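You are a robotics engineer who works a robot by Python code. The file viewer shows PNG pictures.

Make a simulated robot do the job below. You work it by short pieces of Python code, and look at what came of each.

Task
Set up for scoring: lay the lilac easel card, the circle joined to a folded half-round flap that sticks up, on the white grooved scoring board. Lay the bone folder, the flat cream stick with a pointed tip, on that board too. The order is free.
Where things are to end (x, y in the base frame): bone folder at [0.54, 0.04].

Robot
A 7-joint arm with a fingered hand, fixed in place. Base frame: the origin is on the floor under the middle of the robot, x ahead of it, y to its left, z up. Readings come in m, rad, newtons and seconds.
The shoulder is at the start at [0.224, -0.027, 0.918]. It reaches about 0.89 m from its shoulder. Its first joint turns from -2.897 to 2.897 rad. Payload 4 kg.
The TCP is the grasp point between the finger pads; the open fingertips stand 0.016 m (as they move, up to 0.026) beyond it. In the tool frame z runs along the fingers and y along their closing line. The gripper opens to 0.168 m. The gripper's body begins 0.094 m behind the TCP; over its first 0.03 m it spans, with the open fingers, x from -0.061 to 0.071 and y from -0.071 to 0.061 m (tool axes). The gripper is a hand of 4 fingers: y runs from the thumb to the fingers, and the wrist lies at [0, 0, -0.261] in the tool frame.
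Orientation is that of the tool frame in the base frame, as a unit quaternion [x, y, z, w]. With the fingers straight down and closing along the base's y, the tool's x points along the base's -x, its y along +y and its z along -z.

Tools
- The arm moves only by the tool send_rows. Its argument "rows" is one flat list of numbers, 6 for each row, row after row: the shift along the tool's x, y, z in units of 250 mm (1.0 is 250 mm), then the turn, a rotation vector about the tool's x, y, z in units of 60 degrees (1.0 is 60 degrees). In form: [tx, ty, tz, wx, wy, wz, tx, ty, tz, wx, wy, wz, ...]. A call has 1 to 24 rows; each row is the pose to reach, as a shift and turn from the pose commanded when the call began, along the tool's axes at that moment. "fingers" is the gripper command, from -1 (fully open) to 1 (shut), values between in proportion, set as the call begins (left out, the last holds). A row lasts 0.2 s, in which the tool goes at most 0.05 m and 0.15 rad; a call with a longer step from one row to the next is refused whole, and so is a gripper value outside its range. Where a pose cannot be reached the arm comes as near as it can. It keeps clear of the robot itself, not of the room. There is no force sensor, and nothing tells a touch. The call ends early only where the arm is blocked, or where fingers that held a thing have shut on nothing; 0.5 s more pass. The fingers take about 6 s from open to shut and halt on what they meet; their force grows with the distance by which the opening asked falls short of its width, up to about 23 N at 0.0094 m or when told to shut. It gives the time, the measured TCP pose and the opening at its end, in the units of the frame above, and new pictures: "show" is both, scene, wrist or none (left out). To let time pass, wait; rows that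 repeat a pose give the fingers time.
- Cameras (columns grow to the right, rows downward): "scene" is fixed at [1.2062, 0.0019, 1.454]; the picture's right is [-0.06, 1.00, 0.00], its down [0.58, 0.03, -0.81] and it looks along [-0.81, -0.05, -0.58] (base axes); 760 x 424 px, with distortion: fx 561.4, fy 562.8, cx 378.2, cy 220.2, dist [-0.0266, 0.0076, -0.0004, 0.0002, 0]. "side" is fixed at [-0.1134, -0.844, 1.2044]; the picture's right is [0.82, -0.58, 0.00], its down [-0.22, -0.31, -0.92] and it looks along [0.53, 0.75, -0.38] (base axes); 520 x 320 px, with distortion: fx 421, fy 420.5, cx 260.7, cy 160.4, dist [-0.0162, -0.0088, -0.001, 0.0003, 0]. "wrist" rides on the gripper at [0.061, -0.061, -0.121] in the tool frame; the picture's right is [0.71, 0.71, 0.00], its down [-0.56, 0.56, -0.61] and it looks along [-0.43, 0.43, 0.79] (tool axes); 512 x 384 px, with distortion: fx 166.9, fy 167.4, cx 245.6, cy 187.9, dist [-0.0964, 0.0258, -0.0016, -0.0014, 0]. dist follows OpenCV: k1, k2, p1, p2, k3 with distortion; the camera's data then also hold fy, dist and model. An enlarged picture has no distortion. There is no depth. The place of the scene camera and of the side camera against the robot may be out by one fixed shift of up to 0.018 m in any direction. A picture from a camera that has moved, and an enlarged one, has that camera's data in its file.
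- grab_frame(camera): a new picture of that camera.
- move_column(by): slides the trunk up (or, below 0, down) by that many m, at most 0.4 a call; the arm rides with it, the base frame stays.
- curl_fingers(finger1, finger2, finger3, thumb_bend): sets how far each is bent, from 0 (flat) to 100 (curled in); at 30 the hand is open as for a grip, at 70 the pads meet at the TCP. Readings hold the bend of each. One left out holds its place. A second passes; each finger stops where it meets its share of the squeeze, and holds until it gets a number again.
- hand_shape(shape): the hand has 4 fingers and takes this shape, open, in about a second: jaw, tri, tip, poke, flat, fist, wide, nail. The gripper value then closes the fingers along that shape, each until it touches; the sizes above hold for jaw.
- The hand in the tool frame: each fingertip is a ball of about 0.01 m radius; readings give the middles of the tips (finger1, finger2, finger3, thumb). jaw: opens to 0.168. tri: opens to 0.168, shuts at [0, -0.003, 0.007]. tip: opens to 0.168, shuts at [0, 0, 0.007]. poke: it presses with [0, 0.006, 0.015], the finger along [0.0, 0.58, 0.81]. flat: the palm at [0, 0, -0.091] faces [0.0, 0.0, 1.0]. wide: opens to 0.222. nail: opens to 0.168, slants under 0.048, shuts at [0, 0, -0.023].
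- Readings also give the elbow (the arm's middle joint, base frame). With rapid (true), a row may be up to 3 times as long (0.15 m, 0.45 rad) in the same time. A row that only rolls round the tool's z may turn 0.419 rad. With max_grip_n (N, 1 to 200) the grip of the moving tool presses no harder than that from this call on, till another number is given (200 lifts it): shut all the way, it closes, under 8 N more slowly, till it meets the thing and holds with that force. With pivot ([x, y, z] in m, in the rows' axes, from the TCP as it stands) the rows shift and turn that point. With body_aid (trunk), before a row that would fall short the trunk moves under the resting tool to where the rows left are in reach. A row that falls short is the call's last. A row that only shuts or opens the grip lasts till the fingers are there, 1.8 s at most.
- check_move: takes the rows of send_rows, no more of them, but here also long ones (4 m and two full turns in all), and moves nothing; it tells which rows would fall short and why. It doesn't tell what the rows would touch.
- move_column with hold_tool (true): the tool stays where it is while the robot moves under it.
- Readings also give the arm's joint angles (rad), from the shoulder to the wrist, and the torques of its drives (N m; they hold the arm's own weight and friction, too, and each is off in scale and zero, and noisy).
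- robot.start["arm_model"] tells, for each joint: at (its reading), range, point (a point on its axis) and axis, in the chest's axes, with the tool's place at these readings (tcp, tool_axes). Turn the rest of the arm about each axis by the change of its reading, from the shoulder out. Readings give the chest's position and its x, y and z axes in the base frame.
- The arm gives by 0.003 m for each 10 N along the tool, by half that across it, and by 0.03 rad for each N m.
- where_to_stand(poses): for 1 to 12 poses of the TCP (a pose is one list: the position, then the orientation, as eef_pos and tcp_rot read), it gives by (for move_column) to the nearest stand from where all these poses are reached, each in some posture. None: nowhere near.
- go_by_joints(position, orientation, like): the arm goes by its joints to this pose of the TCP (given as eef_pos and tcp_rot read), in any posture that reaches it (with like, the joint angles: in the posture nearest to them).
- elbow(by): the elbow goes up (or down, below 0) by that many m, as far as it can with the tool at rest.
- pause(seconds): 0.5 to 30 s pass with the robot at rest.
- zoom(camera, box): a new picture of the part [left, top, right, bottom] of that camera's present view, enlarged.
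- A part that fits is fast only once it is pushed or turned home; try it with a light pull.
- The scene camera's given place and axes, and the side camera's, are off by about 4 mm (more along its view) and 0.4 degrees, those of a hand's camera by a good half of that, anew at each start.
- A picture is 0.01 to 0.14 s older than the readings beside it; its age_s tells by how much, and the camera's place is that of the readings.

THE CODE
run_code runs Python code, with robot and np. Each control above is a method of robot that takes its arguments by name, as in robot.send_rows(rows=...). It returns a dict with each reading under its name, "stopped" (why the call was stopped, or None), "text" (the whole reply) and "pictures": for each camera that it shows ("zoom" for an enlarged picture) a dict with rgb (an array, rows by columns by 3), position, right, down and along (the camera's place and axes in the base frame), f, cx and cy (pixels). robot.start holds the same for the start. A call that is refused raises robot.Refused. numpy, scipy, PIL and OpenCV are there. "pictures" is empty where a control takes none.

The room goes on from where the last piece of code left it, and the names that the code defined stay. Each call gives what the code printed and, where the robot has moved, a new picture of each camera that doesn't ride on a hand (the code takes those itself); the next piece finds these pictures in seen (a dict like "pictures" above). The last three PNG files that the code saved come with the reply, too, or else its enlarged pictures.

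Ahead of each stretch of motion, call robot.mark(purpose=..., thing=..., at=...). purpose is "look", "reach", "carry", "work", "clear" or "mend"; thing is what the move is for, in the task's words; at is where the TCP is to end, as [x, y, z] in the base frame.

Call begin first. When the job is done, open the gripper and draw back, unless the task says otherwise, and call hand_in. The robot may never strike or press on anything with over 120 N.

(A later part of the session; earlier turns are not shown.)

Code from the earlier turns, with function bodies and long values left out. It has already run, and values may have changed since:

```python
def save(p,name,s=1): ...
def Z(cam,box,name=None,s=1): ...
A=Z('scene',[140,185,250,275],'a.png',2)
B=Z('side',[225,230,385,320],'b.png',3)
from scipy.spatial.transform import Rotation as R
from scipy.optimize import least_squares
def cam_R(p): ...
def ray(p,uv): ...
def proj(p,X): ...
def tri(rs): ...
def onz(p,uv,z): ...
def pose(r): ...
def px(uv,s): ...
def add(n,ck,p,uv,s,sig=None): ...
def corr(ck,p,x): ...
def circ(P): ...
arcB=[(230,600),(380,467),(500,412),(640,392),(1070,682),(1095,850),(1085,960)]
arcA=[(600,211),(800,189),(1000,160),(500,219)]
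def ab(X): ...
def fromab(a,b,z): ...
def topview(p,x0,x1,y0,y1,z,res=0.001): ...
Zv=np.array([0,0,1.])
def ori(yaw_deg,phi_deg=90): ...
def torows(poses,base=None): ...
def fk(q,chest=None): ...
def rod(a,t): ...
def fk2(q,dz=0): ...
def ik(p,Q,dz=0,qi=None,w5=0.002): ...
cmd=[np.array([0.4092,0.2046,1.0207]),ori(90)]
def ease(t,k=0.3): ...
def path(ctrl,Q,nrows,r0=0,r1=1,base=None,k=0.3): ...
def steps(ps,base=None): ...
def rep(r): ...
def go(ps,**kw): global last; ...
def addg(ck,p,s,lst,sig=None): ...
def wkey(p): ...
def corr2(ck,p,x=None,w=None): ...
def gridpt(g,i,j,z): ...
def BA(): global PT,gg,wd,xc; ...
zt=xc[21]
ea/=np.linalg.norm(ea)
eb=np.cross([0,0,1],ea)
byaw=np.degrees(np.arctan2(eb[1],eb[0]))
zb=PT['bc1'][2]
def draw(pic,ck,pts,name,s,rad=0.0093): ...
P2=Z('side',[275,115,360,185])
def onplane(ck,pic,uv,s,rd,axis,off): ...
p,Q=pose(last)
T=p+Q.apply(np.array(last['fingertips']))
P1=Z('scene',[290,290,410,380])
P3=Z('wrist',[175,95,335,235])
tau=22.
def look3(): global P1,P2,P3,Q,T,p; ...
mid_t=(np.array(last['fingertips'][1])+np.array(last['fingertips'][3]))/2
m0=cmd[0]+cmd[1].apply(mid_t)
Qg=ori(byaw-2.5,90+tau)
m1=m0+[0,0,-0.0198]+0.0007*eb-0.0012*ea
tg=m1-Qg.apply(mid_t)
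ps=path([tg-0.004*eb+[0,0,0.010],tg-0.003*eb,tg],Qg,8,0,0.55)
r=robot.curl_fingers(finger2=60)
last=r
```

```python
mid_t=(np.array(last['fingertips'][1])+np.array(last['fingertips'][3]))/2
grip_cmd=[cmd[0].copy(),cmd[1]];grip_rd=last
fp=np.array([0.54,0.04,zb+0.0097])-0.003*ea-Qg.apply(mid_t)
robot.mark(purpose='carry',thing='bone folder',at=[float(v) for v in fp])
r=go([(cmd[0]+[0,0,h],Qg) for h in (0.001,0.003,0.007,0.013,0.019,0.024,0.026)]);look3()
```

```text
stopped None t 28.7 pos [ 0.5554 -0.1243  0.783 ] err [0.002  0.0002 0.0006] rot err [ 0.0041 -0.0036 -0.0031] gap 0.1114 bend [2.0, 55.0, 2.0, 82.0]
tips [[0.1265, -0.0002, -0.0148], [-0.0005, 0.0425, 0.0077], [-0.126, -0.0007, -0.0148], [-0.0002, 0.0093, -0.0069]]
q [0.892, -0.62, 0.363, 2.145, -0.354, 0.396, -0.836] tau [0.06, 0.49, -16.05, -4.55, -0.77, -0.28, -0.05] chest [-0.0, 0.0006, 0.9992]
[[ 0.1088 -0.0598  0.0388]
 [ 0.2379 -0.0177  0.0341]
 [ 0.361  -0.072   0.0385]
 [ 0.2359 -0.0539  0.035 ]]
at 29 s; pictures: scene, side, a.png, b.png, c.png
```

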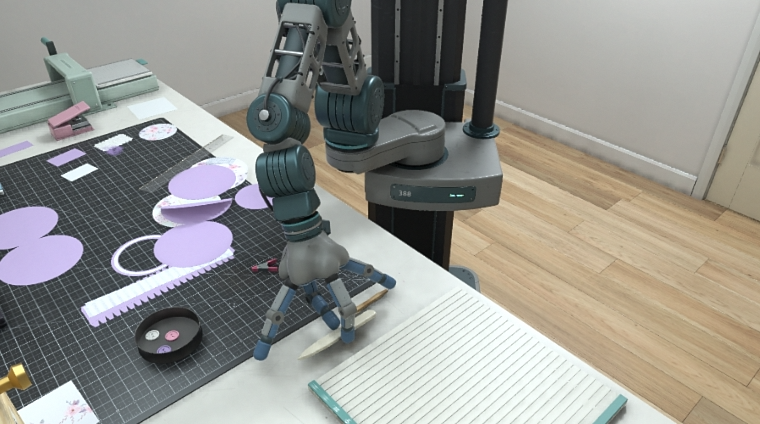

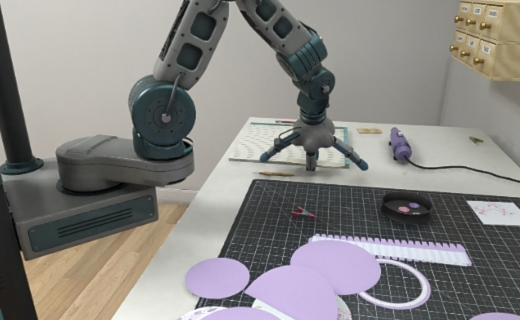

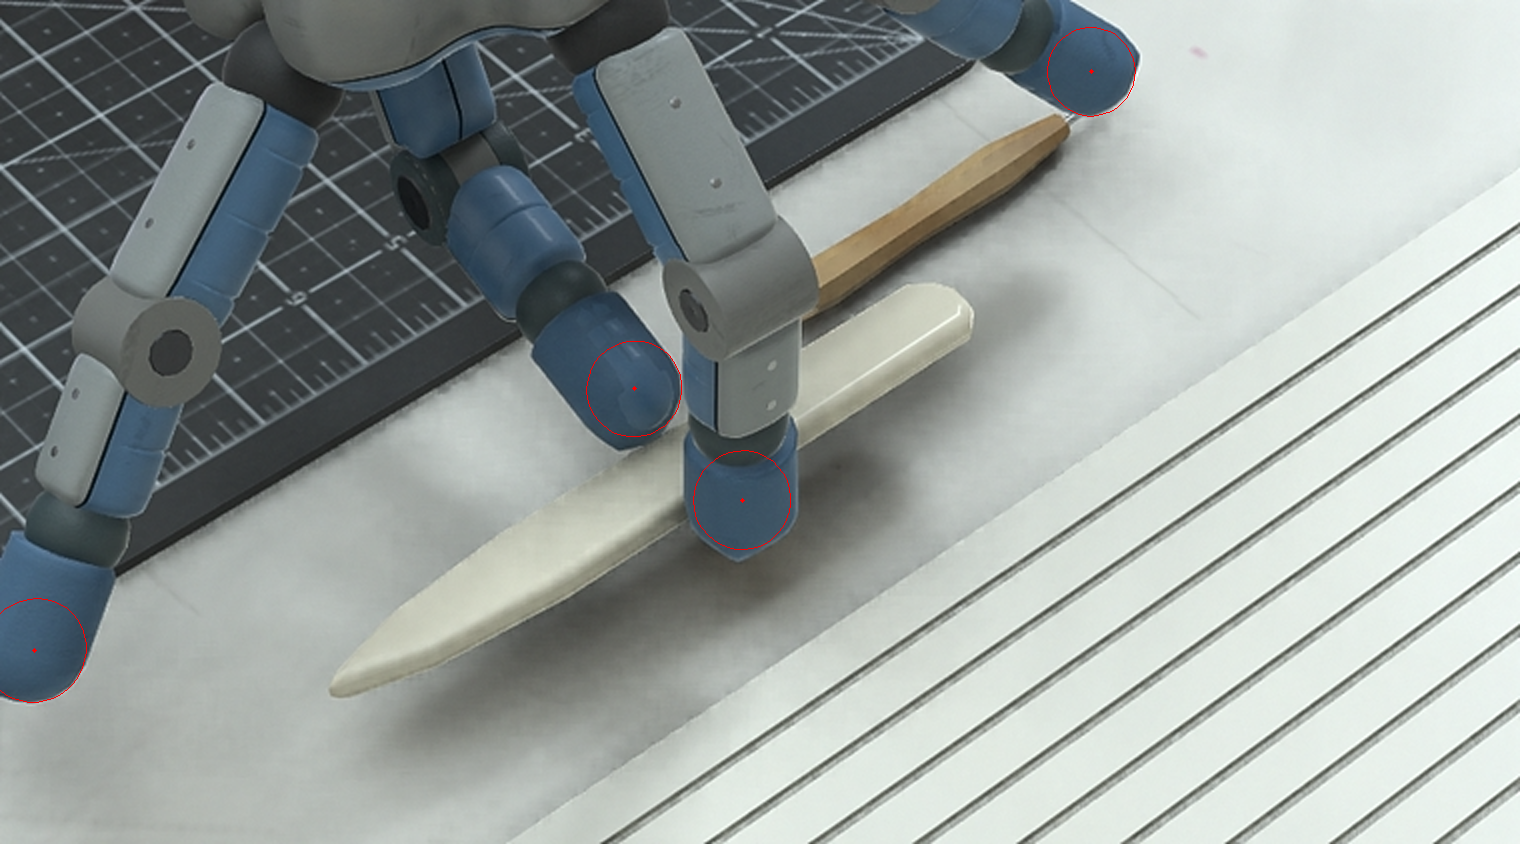

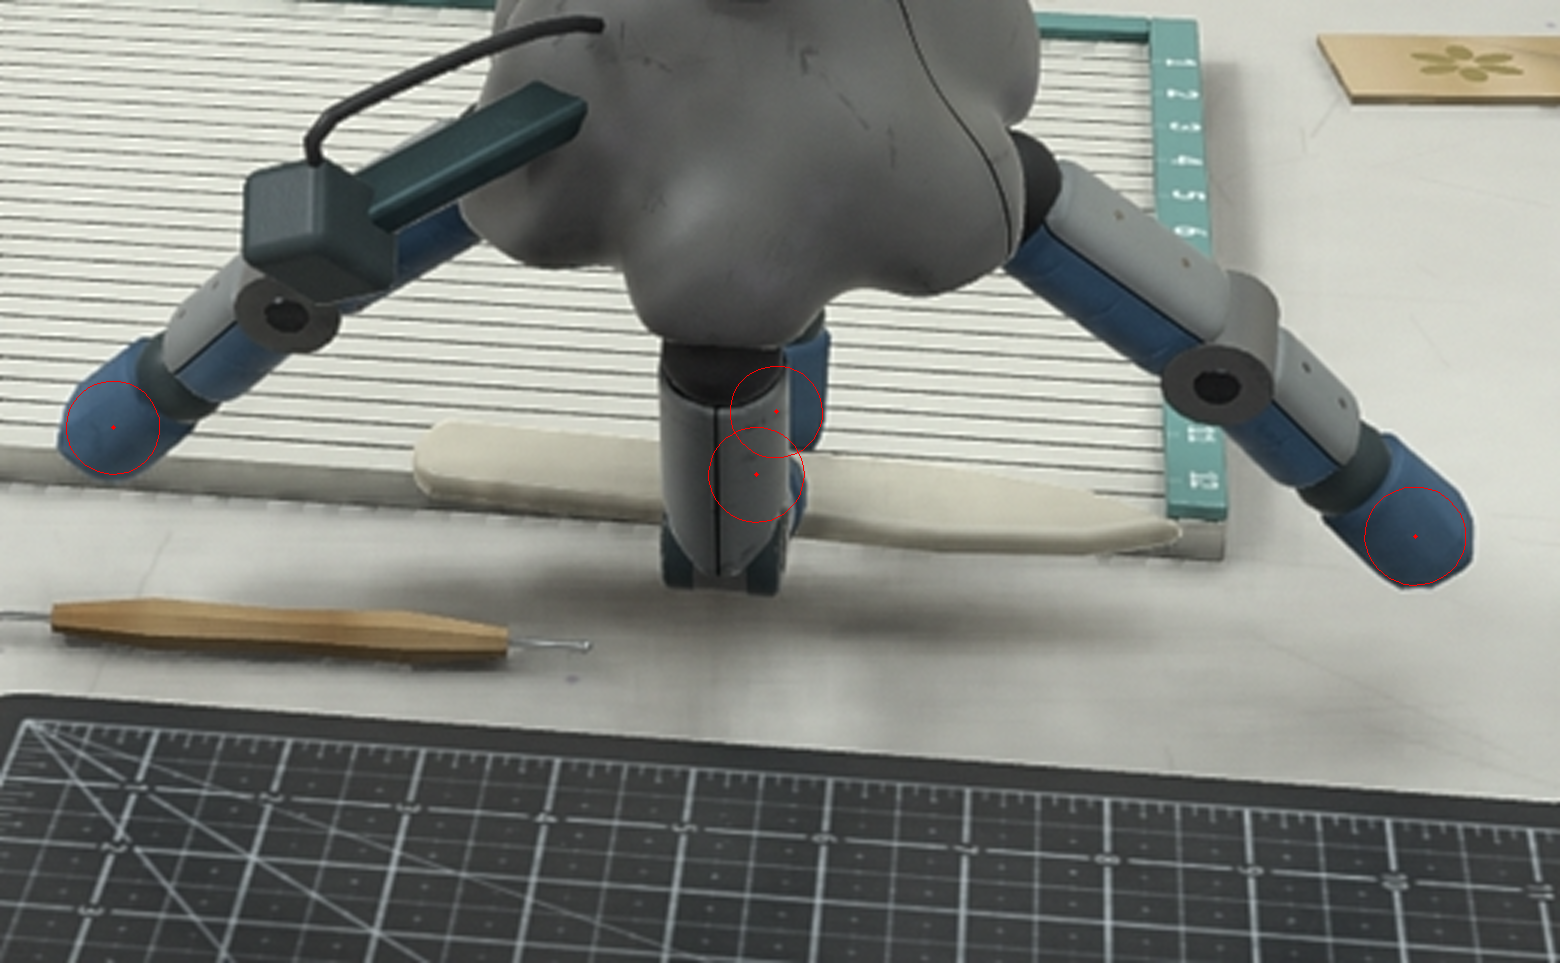

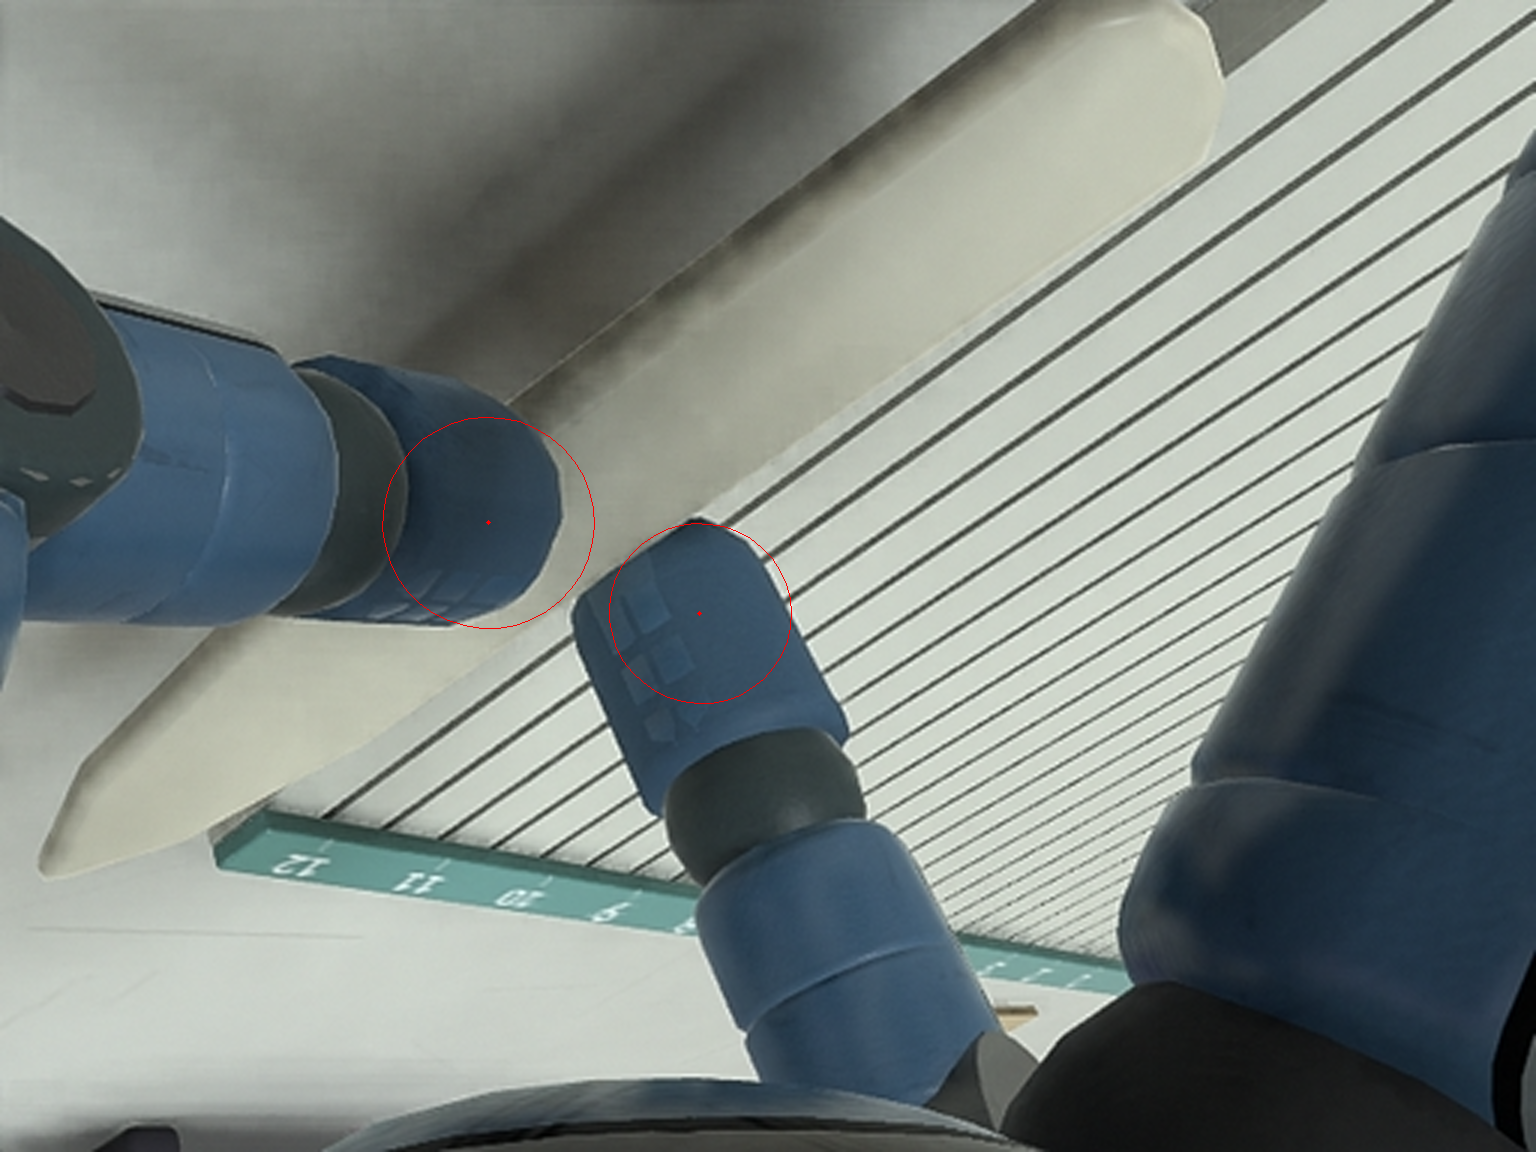

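```python
print(ab(np.array([0.54,0.04,zb])))
tg=grip_cmd[0]-0.1315*ea+0.0815*eb+[0,0,zb-zt+0.0015]
ps=path([cmd[0]+0.03*eb-0.03*ea+[0,0,0.008],tg+[0,0,0.028],tg+[0,0,0.018],tg],Qg,15,k=0.4)
t=robot.check_move(rows=torows(ps))['text'];print(steps(ps),t)
assert t.startswith('every')
robot.mark(purpose='carry',thing='bone folder',at=[float(v) for v in tg])
r=go(ps)
p,Q=pose(last);T=p+Q.apply(np.array(last['fingertips']));print(np.array([ab(t) for t in T])-[0,0,zb])
P1=Z('scene',[360,265,500,370],'a.png',2)
P2=Z('side',[215,125,325,180],'b.png',3)
P3=Z('wrist',[210,140,350,250],'c.png',2)
```

```text
[0.1082 0.0453 0.7666]
(np.float64(0.018588677692779627), 0.0) every row is in reach
fingertips at the last pose, as now bent (base frame): [[0.43, 0.115, 0.782], [0.55, 0.054, 0.776], [0.6, -0.071, 0.782], [0.524, 0.03, 0.777]]
stopped None t 32.1 pos [0.52   0.0251 0.7685] err [ 0.0018 -0.0011  0.0019] rot err [ 0.0034 -0.0041  0.0013] gap 0.1114 bend [2.0, 53.0, 2.0, 82.0]
tips [[0.1265, -0.0002, -0.0148], [0.0005, 0.0466, 0.0074], [-0.126, -0.0007, -0.0148], [0.0002, 0.0131, -0.0086]]
q [0.63, -0.791, 0.232, 2.431, -0.211, 0.143, -0.513] tau [0.16, -0.01, -12.02, -2.91, -0.41, -0.16, -0.01] chest [-0.0002, 0.0007, 0.9993]
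[[-0.022   0.0201  0.0154]
 [ 0.1061  0.0665  0.0127]
 [ 0.2302  0.009   0.0153]
 [ 0.1048  0.0294  0.0148]]
at 32 s; pictures: scene, side, a.png, b.png, c.png
```

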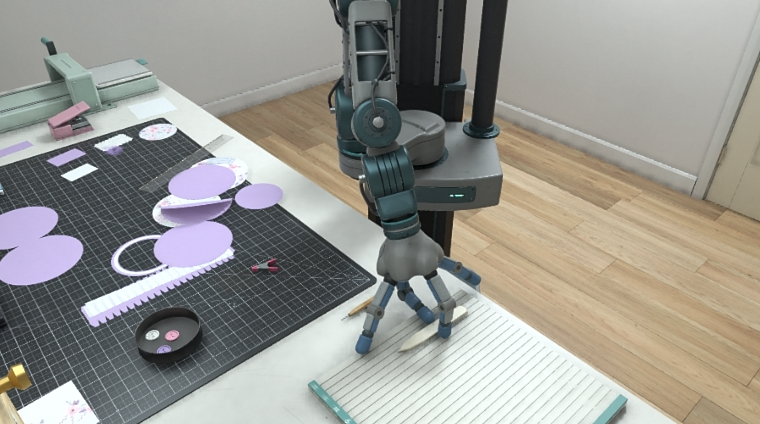

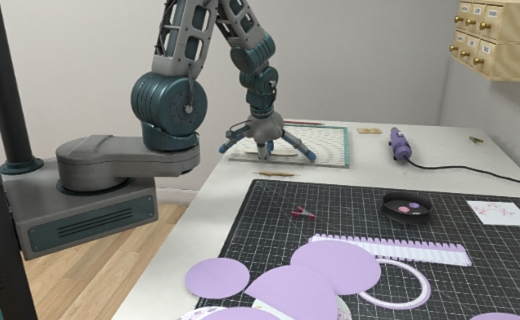

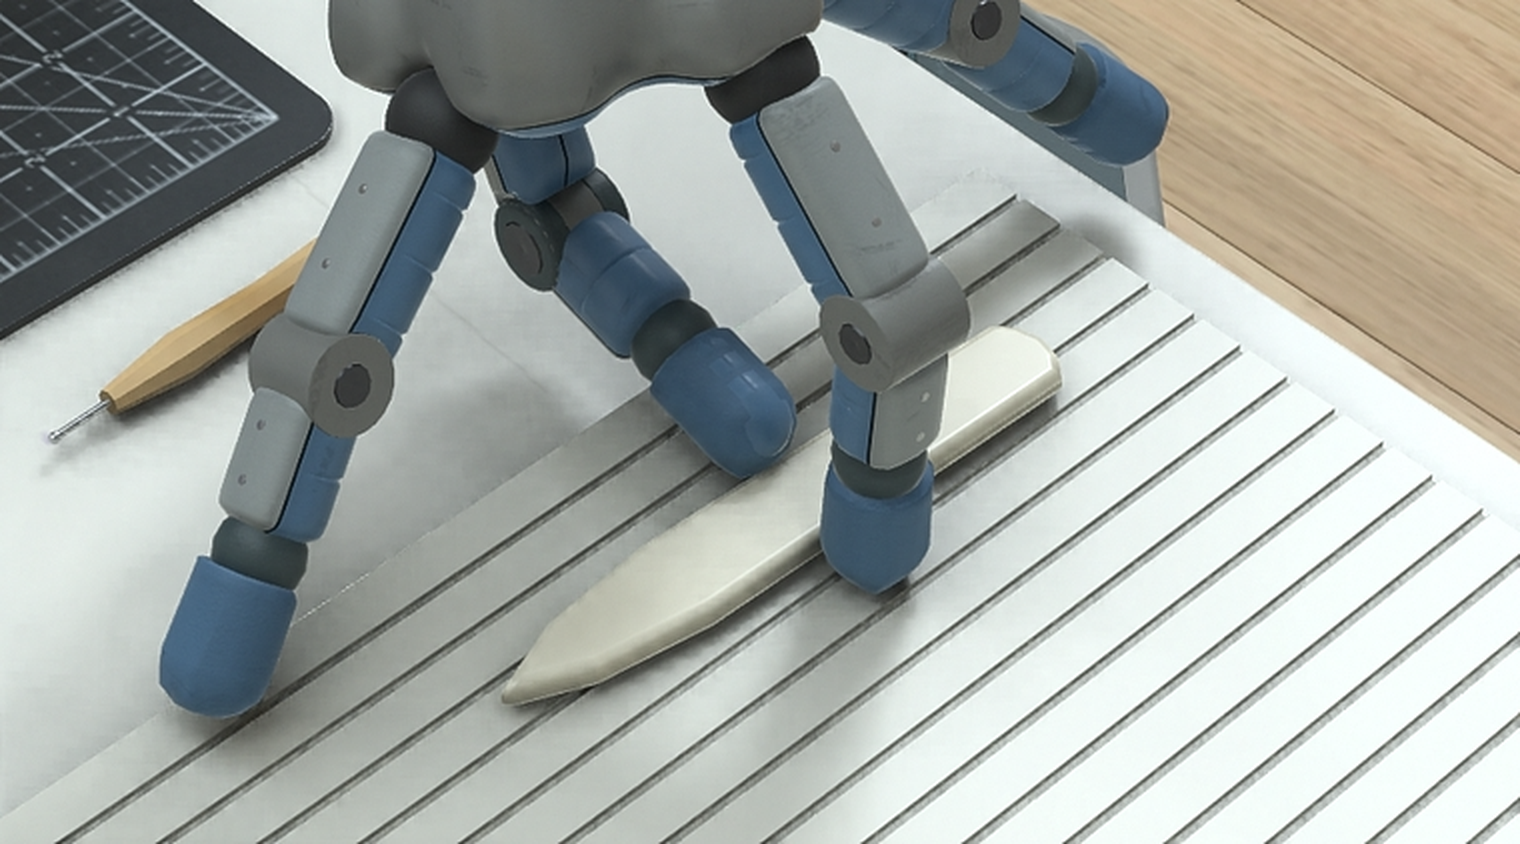

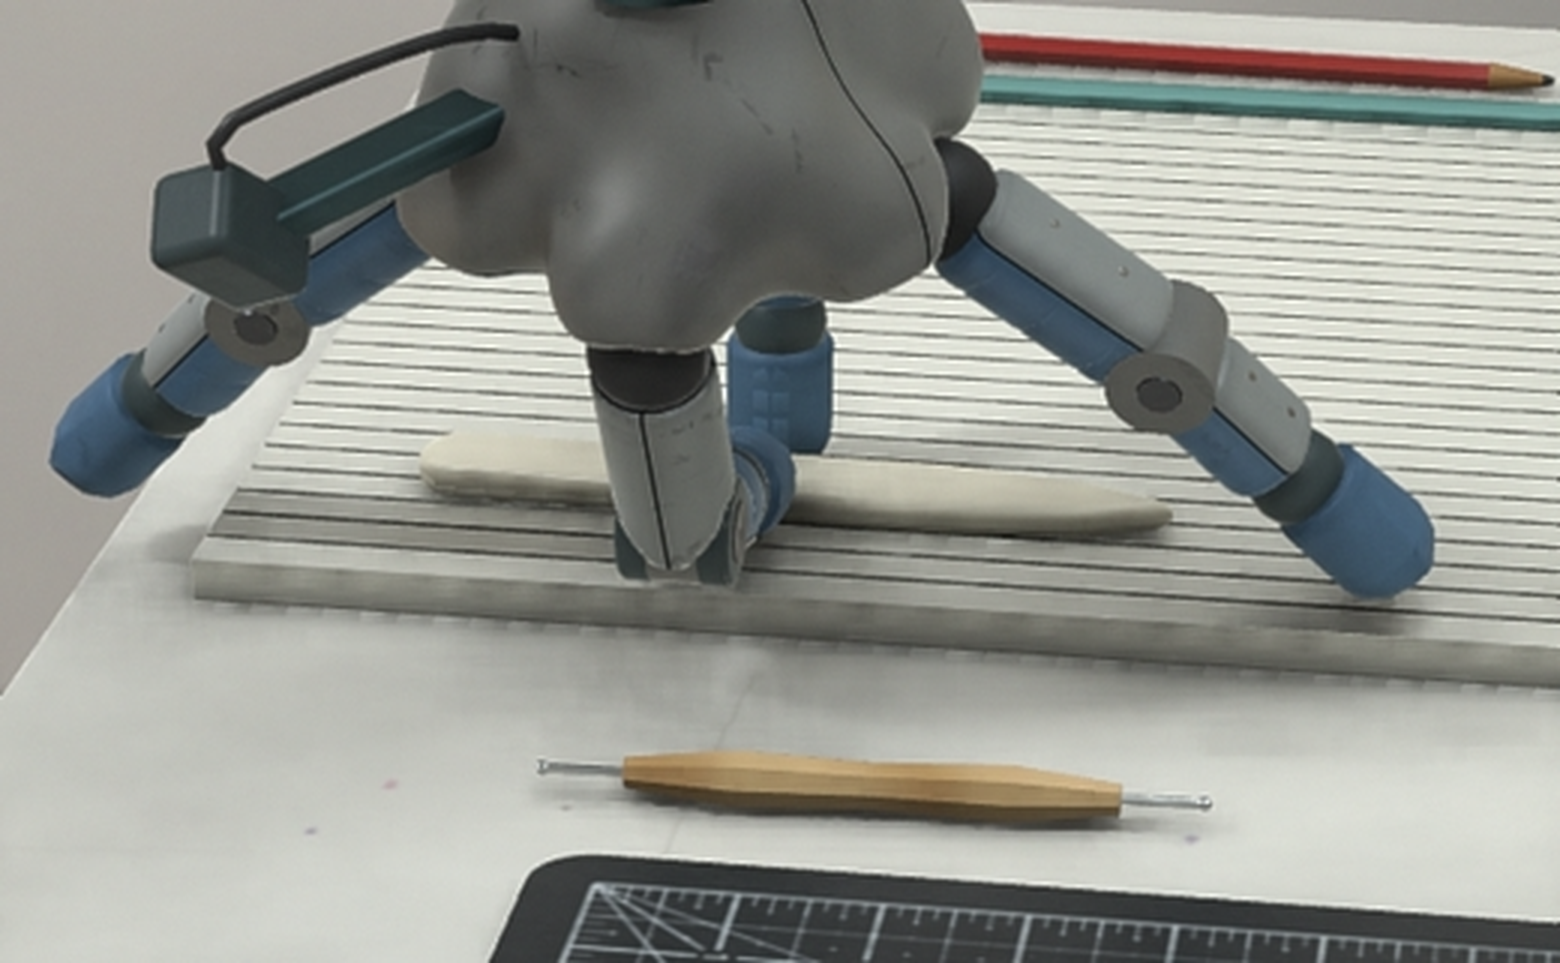

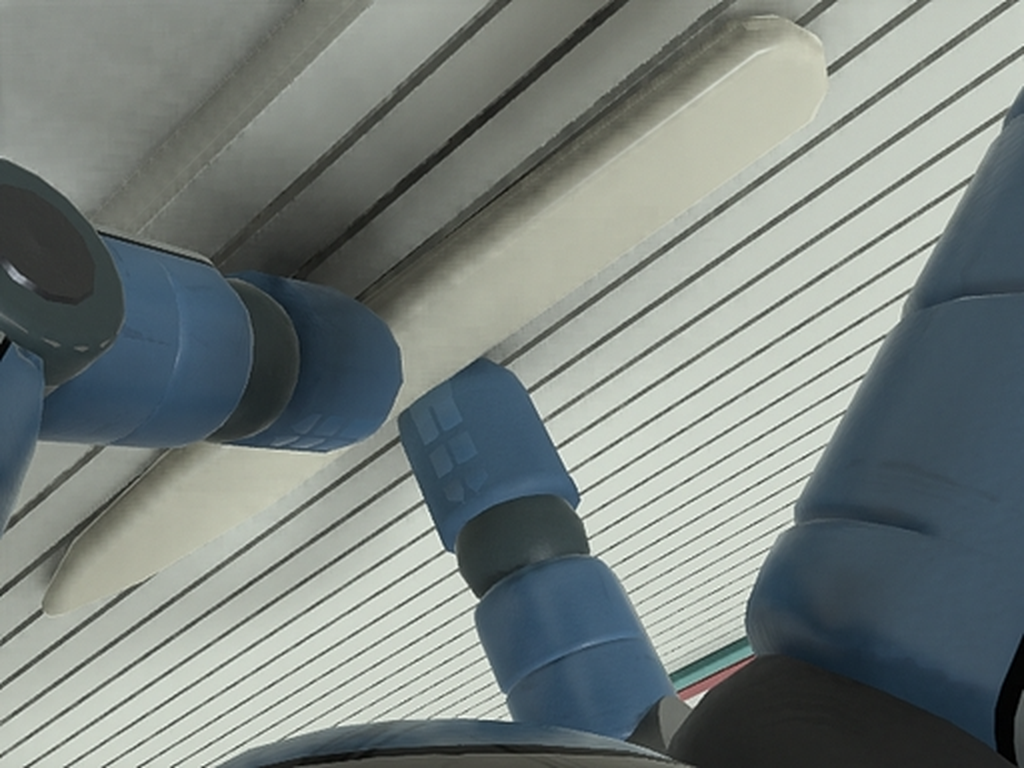

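```python
up=cmd[0]+[0,0,0.055]-0.004*eb
robot.mark(purpose='clear',thing='bone folder',at=[float(v) for v in up])
r=robot.curl_fingers(finger2=48,thumb_bend=82);rep(r);last=r
assert r['bend'][1]<=51
r=go(path([cmd[0]-0.002*eb+[0,0,0.01],up],Qg,5))
A2=Z('scene',[140,185,250,275],'a.png',2)
B2=Z('side',[225,230,385,320],'b.png',2)
F4=Z('scene',[380,290,490,365],'c.png',2)
print(np.abs(A2['rgb'].astype(int)-A['rgb']).max(2).mean(),(np.abs(A2['rgb'].astype(int)-A['rgb']).max(2)>60).sum())
```

```text
stopped None t 33.4 pos [0.5187 0.0267 0.7686] err [0.0005 0.0005 0.002 ] rot err [ 0.0008 -0.0051  0.0008] gap 0.1114 bend [2.0, 48.0, 2.0, 81.0]
tips [[0.1265, -0.0002, -0.0148], [0.0004, 0.0542, 0.008], [-0.126, -0.0007, -0.0148], [0.0004, 0.0087, -0.0048]]
q [0.63, -0.792, 0.229, 2.431, -0.211, 0.147, -0.511] tau [0.4, 0.27, -10.64, -2.8, -0.28, -0.25, -0.05] chest [-0.0004, 0.0006, 0.9992]
stopped None t 34.9 pos [0.5154 0.0226 0.8241] err [ 0.0001 -0.0008  0.0025] rot err [ 0.001  -0.0048 -0.001 ] gap 0.1114 bend [2.0, 48.0, 2.0, 82.0]
tips [[0.1265, -0.0002, -0.0148], [-0.0006, 0.0566, 0.0072], [-0.126, -0.0007, -0.0148], [-0.0004, 0.0086, -0.005]]
q [0.639, -0.792, 0.037, 2.407, -0.225, 0.363, -0.469] tau [-0.02, 0.48, -10.94, -4.57, -0.44, -0.44, -0.05] chest [-0.0002, 0.0006, 0.9992]
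1.9242828635569968 0
at 35 s; pictures: scene, side, a.png, b.png, c.png
```

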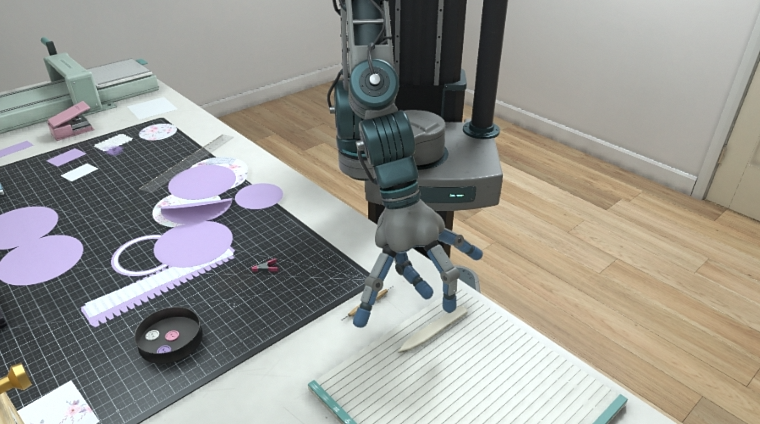

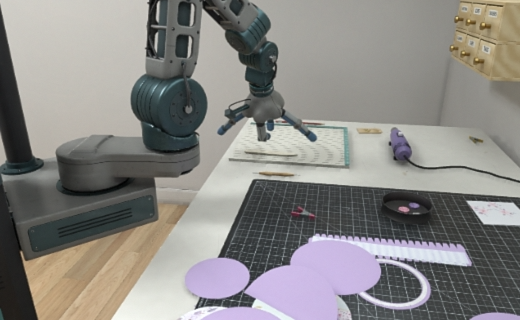

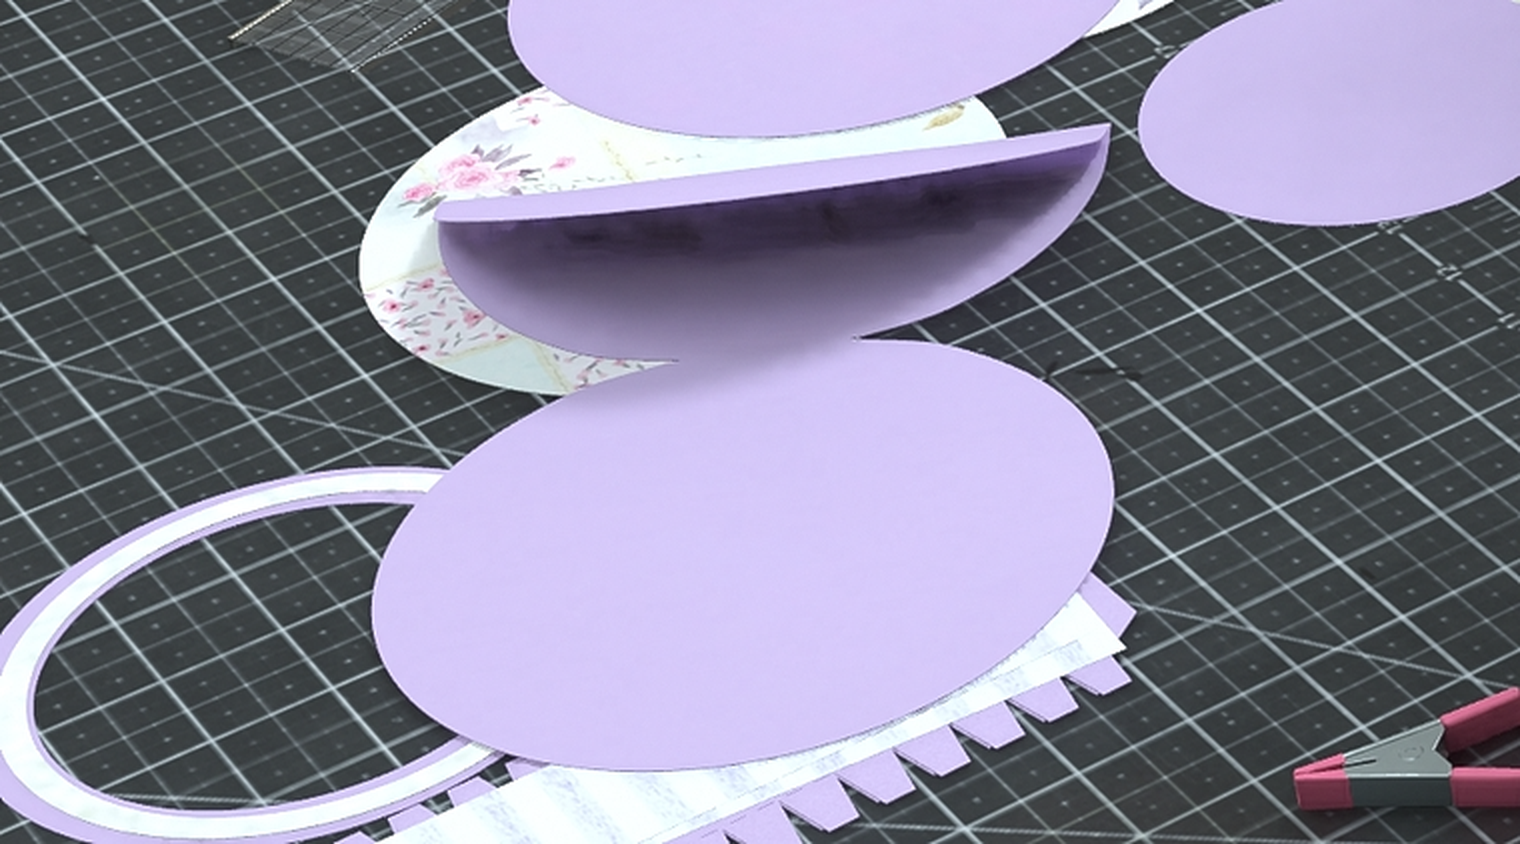

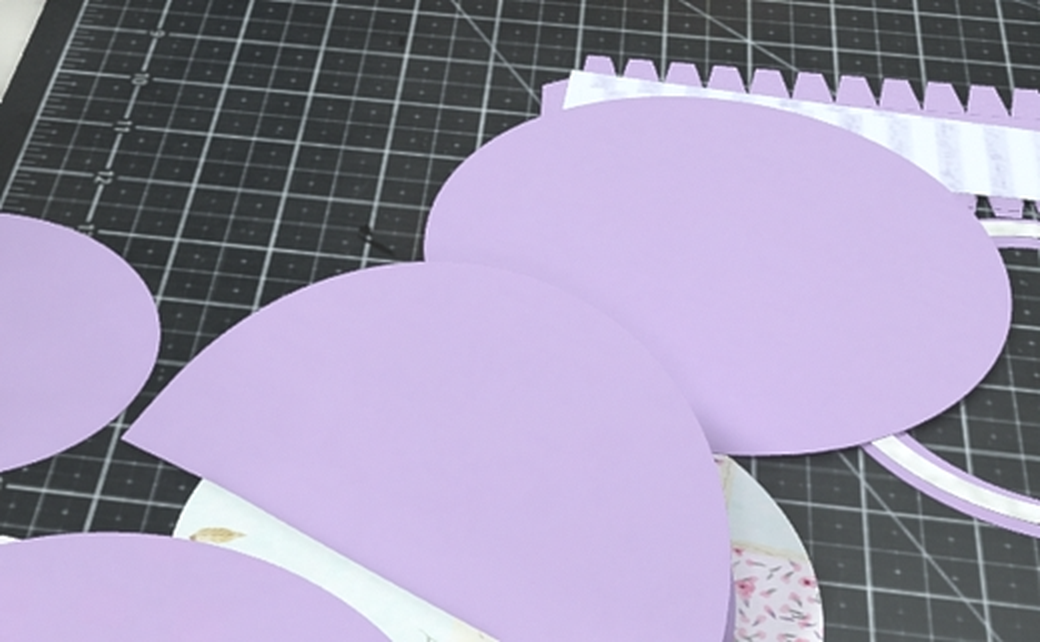

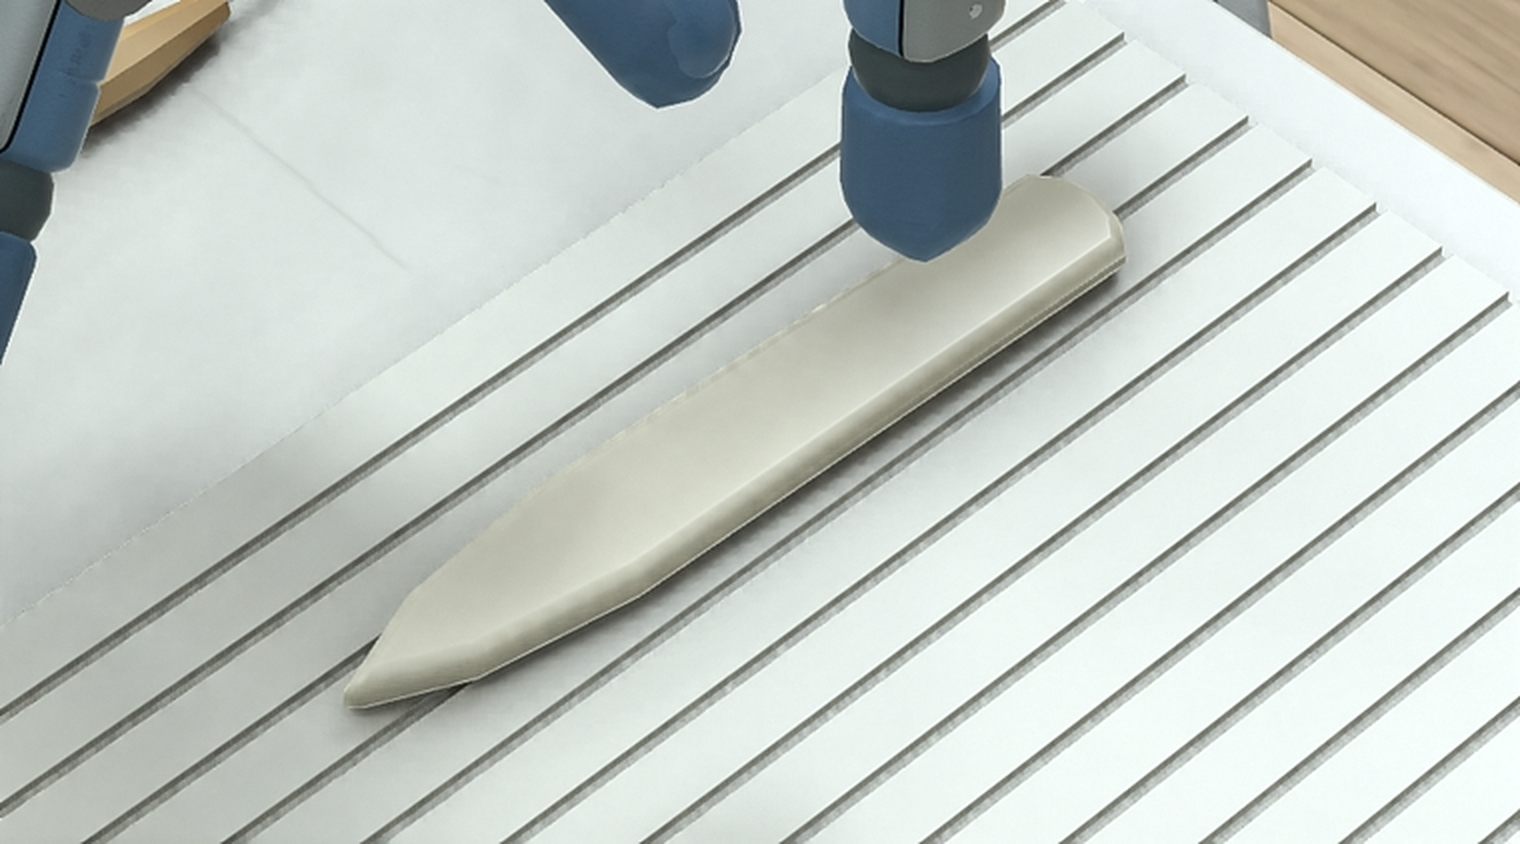

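```python
F4c=corr2('scene',F4)
e1=onz(F4c,px((344,699),2),zb+.003);e2=onz(F4c,px((1094,196),2),zb+.0052);print('folder',e1,e2,'middle',(e1+e2)/2,np.linalg.norm(e1-e2))
Ac=corr2('scene',A);Bc=corr2('side',B)
f1=PT['fold'];zf=f1[2];f2=onz(Ac,px((439,204),2),zf)
fc=(f1+f2)/2;e=(f2-f1)/np.linalg.norm(f2-f1);nC=np.cross(Zv,e);cyaw=np.degrees(np.arctan2(nC[1],nC[0]))
def res(x):
    th,off,rr=x;u=nC*np.cos(th)+Zv*np.sin(th);N=np.cross(e,u);c=fc+off*u
    t=np.linspace(-0.05,np.pi+0.05,3000);C=c+rr*(np.cos(t)[:,None]*e+np.sin(t)[:,None]*u);out=[]
    for pc,arc,s in((Bc,arcB,3),(Ac,arcA,2)):
        U=proj(pc,C)
        for a in arc:
            d=U-px(a,s);i=min(np.argmin((d**2).sum(1)),len(U)-2);tn=U[i+1]-U[i];tn/=np.linalg.norm(tn);out.append(d[i][0]*tn[1]-d[i][1]*tn[0])
    return out
s=least_squares(res,[np.radians(27.5),0.004,0.077],diff_step=1e-3);print(np.degrees(s.x[0]),s.x[1:],s.fun.round(1),fc,cyaw)
th=s.x[0];uF=nC*np.cos(th)+Zv*np.sin(th);NF=-nC*np.sin(th)+Zv*np.cos(th);rim=s.x[1]+s.x[2]
pin=fc+(rim-0.011)*uF;print('pinch',pin)
for psi in (8,11,14):
    Qc=R.from_rotvec(NF*np.radians(psi))*ori(cyaw,36)
    cg=pin-Qc.apply([0,0,0.007]);pre=cg+0.038*uF
    ps=path([np.array([0.50,-0.20,0.90]),pre+0.09*nC+[0,0.03,0.07],pre],Qc,20,0,0.92)
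    Qp=R.from_rotvec([0,0,np.radians(byaw+90-cyaw)])*Qc
    pl=fromab(0.205,0.19,zb+pin[2]-zf)-Qp.apply([0,0,0.007])
    Qm=R.from_rotvec([0,0,np.radians(byaw+90-cyaw)/2])*Qc
    print(psi,steps(ps),robot.check_move(rows=torows(ps[1::2]+[(cg,Qc),(cg+[0,0,.05],Qc),(np.array([.55,-.27,.89]),Qm),(pl+[0,0,.05],Qp),(pl,Qp),(pl-0.05*Qp.apply(Zv),Qp)]))['text'])
```

```text
folder [ 0.5954 -0.0167  0.7696] [0.4913 0.0941 0.7718] middle [0.5433 0.0387 0.7707] 0.15209813082576557
27.302542541513365 [0.0047 0.0766] [-1.1 -0.4  0.3 -0.3  0.2 -0.3  1.3 -0.8 -0.6  1.2  0.3] [ 0.1848 -0.4769  0.762 ] 16.1460197350459
pinch [ 0.2449 -0.4595  0.7942]
8 (np.float64(0.03976528852792169), 0.09980101319260774) every row is in reach
fingertips at the last pose, as now bent (base frame): [[0.587, 0.008, 0.834], [0.655, 0.119, 0.784], [0.742, 0.206, 0.85], [0.668, 0.106, 0.83]]
11 (np.float64(0.03975049264836548), 0.09961483998217417) every row is in reach
fingertips at the last pose, as now bent (base frame): [[0.59, 0.002, 0.831], [0.653, 0.117, 0.784], [0.735, 0.207, 0.853], [0.666, 0.103, 0.829]]
14 (np.float64(0.03973671614726703), 0.09954950303772446) every row is in reach
fingertips at the last pose, as now bent (base frame): [[0.593, -0.004, 0.827], [0.652, 0.114, 0.783], [0.728, 0.206, 0.855], [0.664, 0.1, 0.829]]
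at 35 s; pictures: scene, side
```

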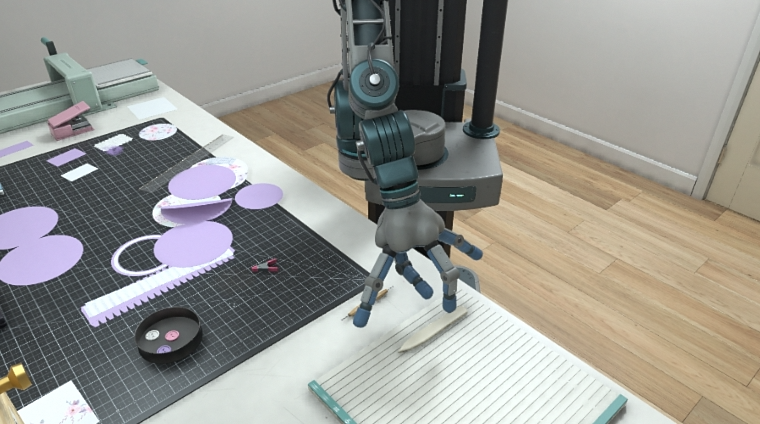

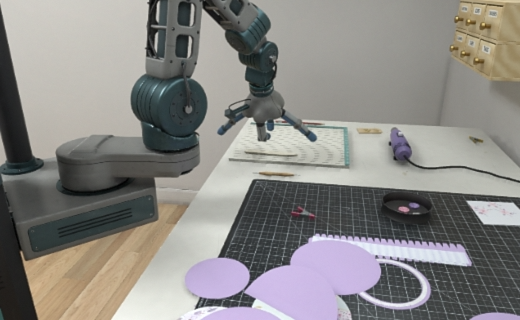

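```python
psi=8
Qc=R.from_rotvec(NF*np.radians(psi))*ori(cyaw,36)
cg=pin-Qc.apply([0,0,0.007]);pre=cg+0.038*uF
ps=path([np.array([0.50,-0.20,0.90]),pre+0.09*nC+[0,0.03,0.07],pre],Qc,20,0,0.92)
robot.mark(purpose='reach',thing='lilac easel card',at=[float(v) for v in cg])
r=go(ps,fingers=1-2*0.016/0.168,show='wrist')
p,Q=pose(last);T=p+Q.apply(np.array(last['fingertips']));print(T)
W5=r['pictures']['wrist'];save(W5,'c.png',3)
P1=Z('scene',[130,165,270,275]);draw(P1,'scene',T,'a.png',2)
P2=Z('side',[225,200,405,320]);draw(P2,'side',T,'b.png',3)
```

```text
stopped None t 39.4 pos [ 0.2832 -0.4481  0.8167] err [ 0.0008 -0.0005  0.0009] rot err [-0.0012 -0.0038 -0.0046] gap 0.0158 bend [5.0, 66.0, 5.0, 66.0]
tips [[0.1249, -0.0003, -0.013], [-0.0005, 0.017, 0.0068], [-0.1233, 0.0009, -0.0122], [0.0003, -0.0172, 0.0072]]
q [0.86, -0.401, 0.831, 1.742, 1.234, 0.826, -1.688] tau [0.24, 0.08, -20.52, -2.44, 1.61, -0.19, -0.07] chest [-0.0002, 0.0007, 0.9992]
[[ 0.2438 -0.3289  0.8163]
 [ 0.288  -0.4479  0.799 ]
 [ 0.3407 -0.5569  0.8313]
 [ 0.2682 -0.4535  0.8264]]
at 39 s; pictures: scene, side, c.png, a.png, b.png
```

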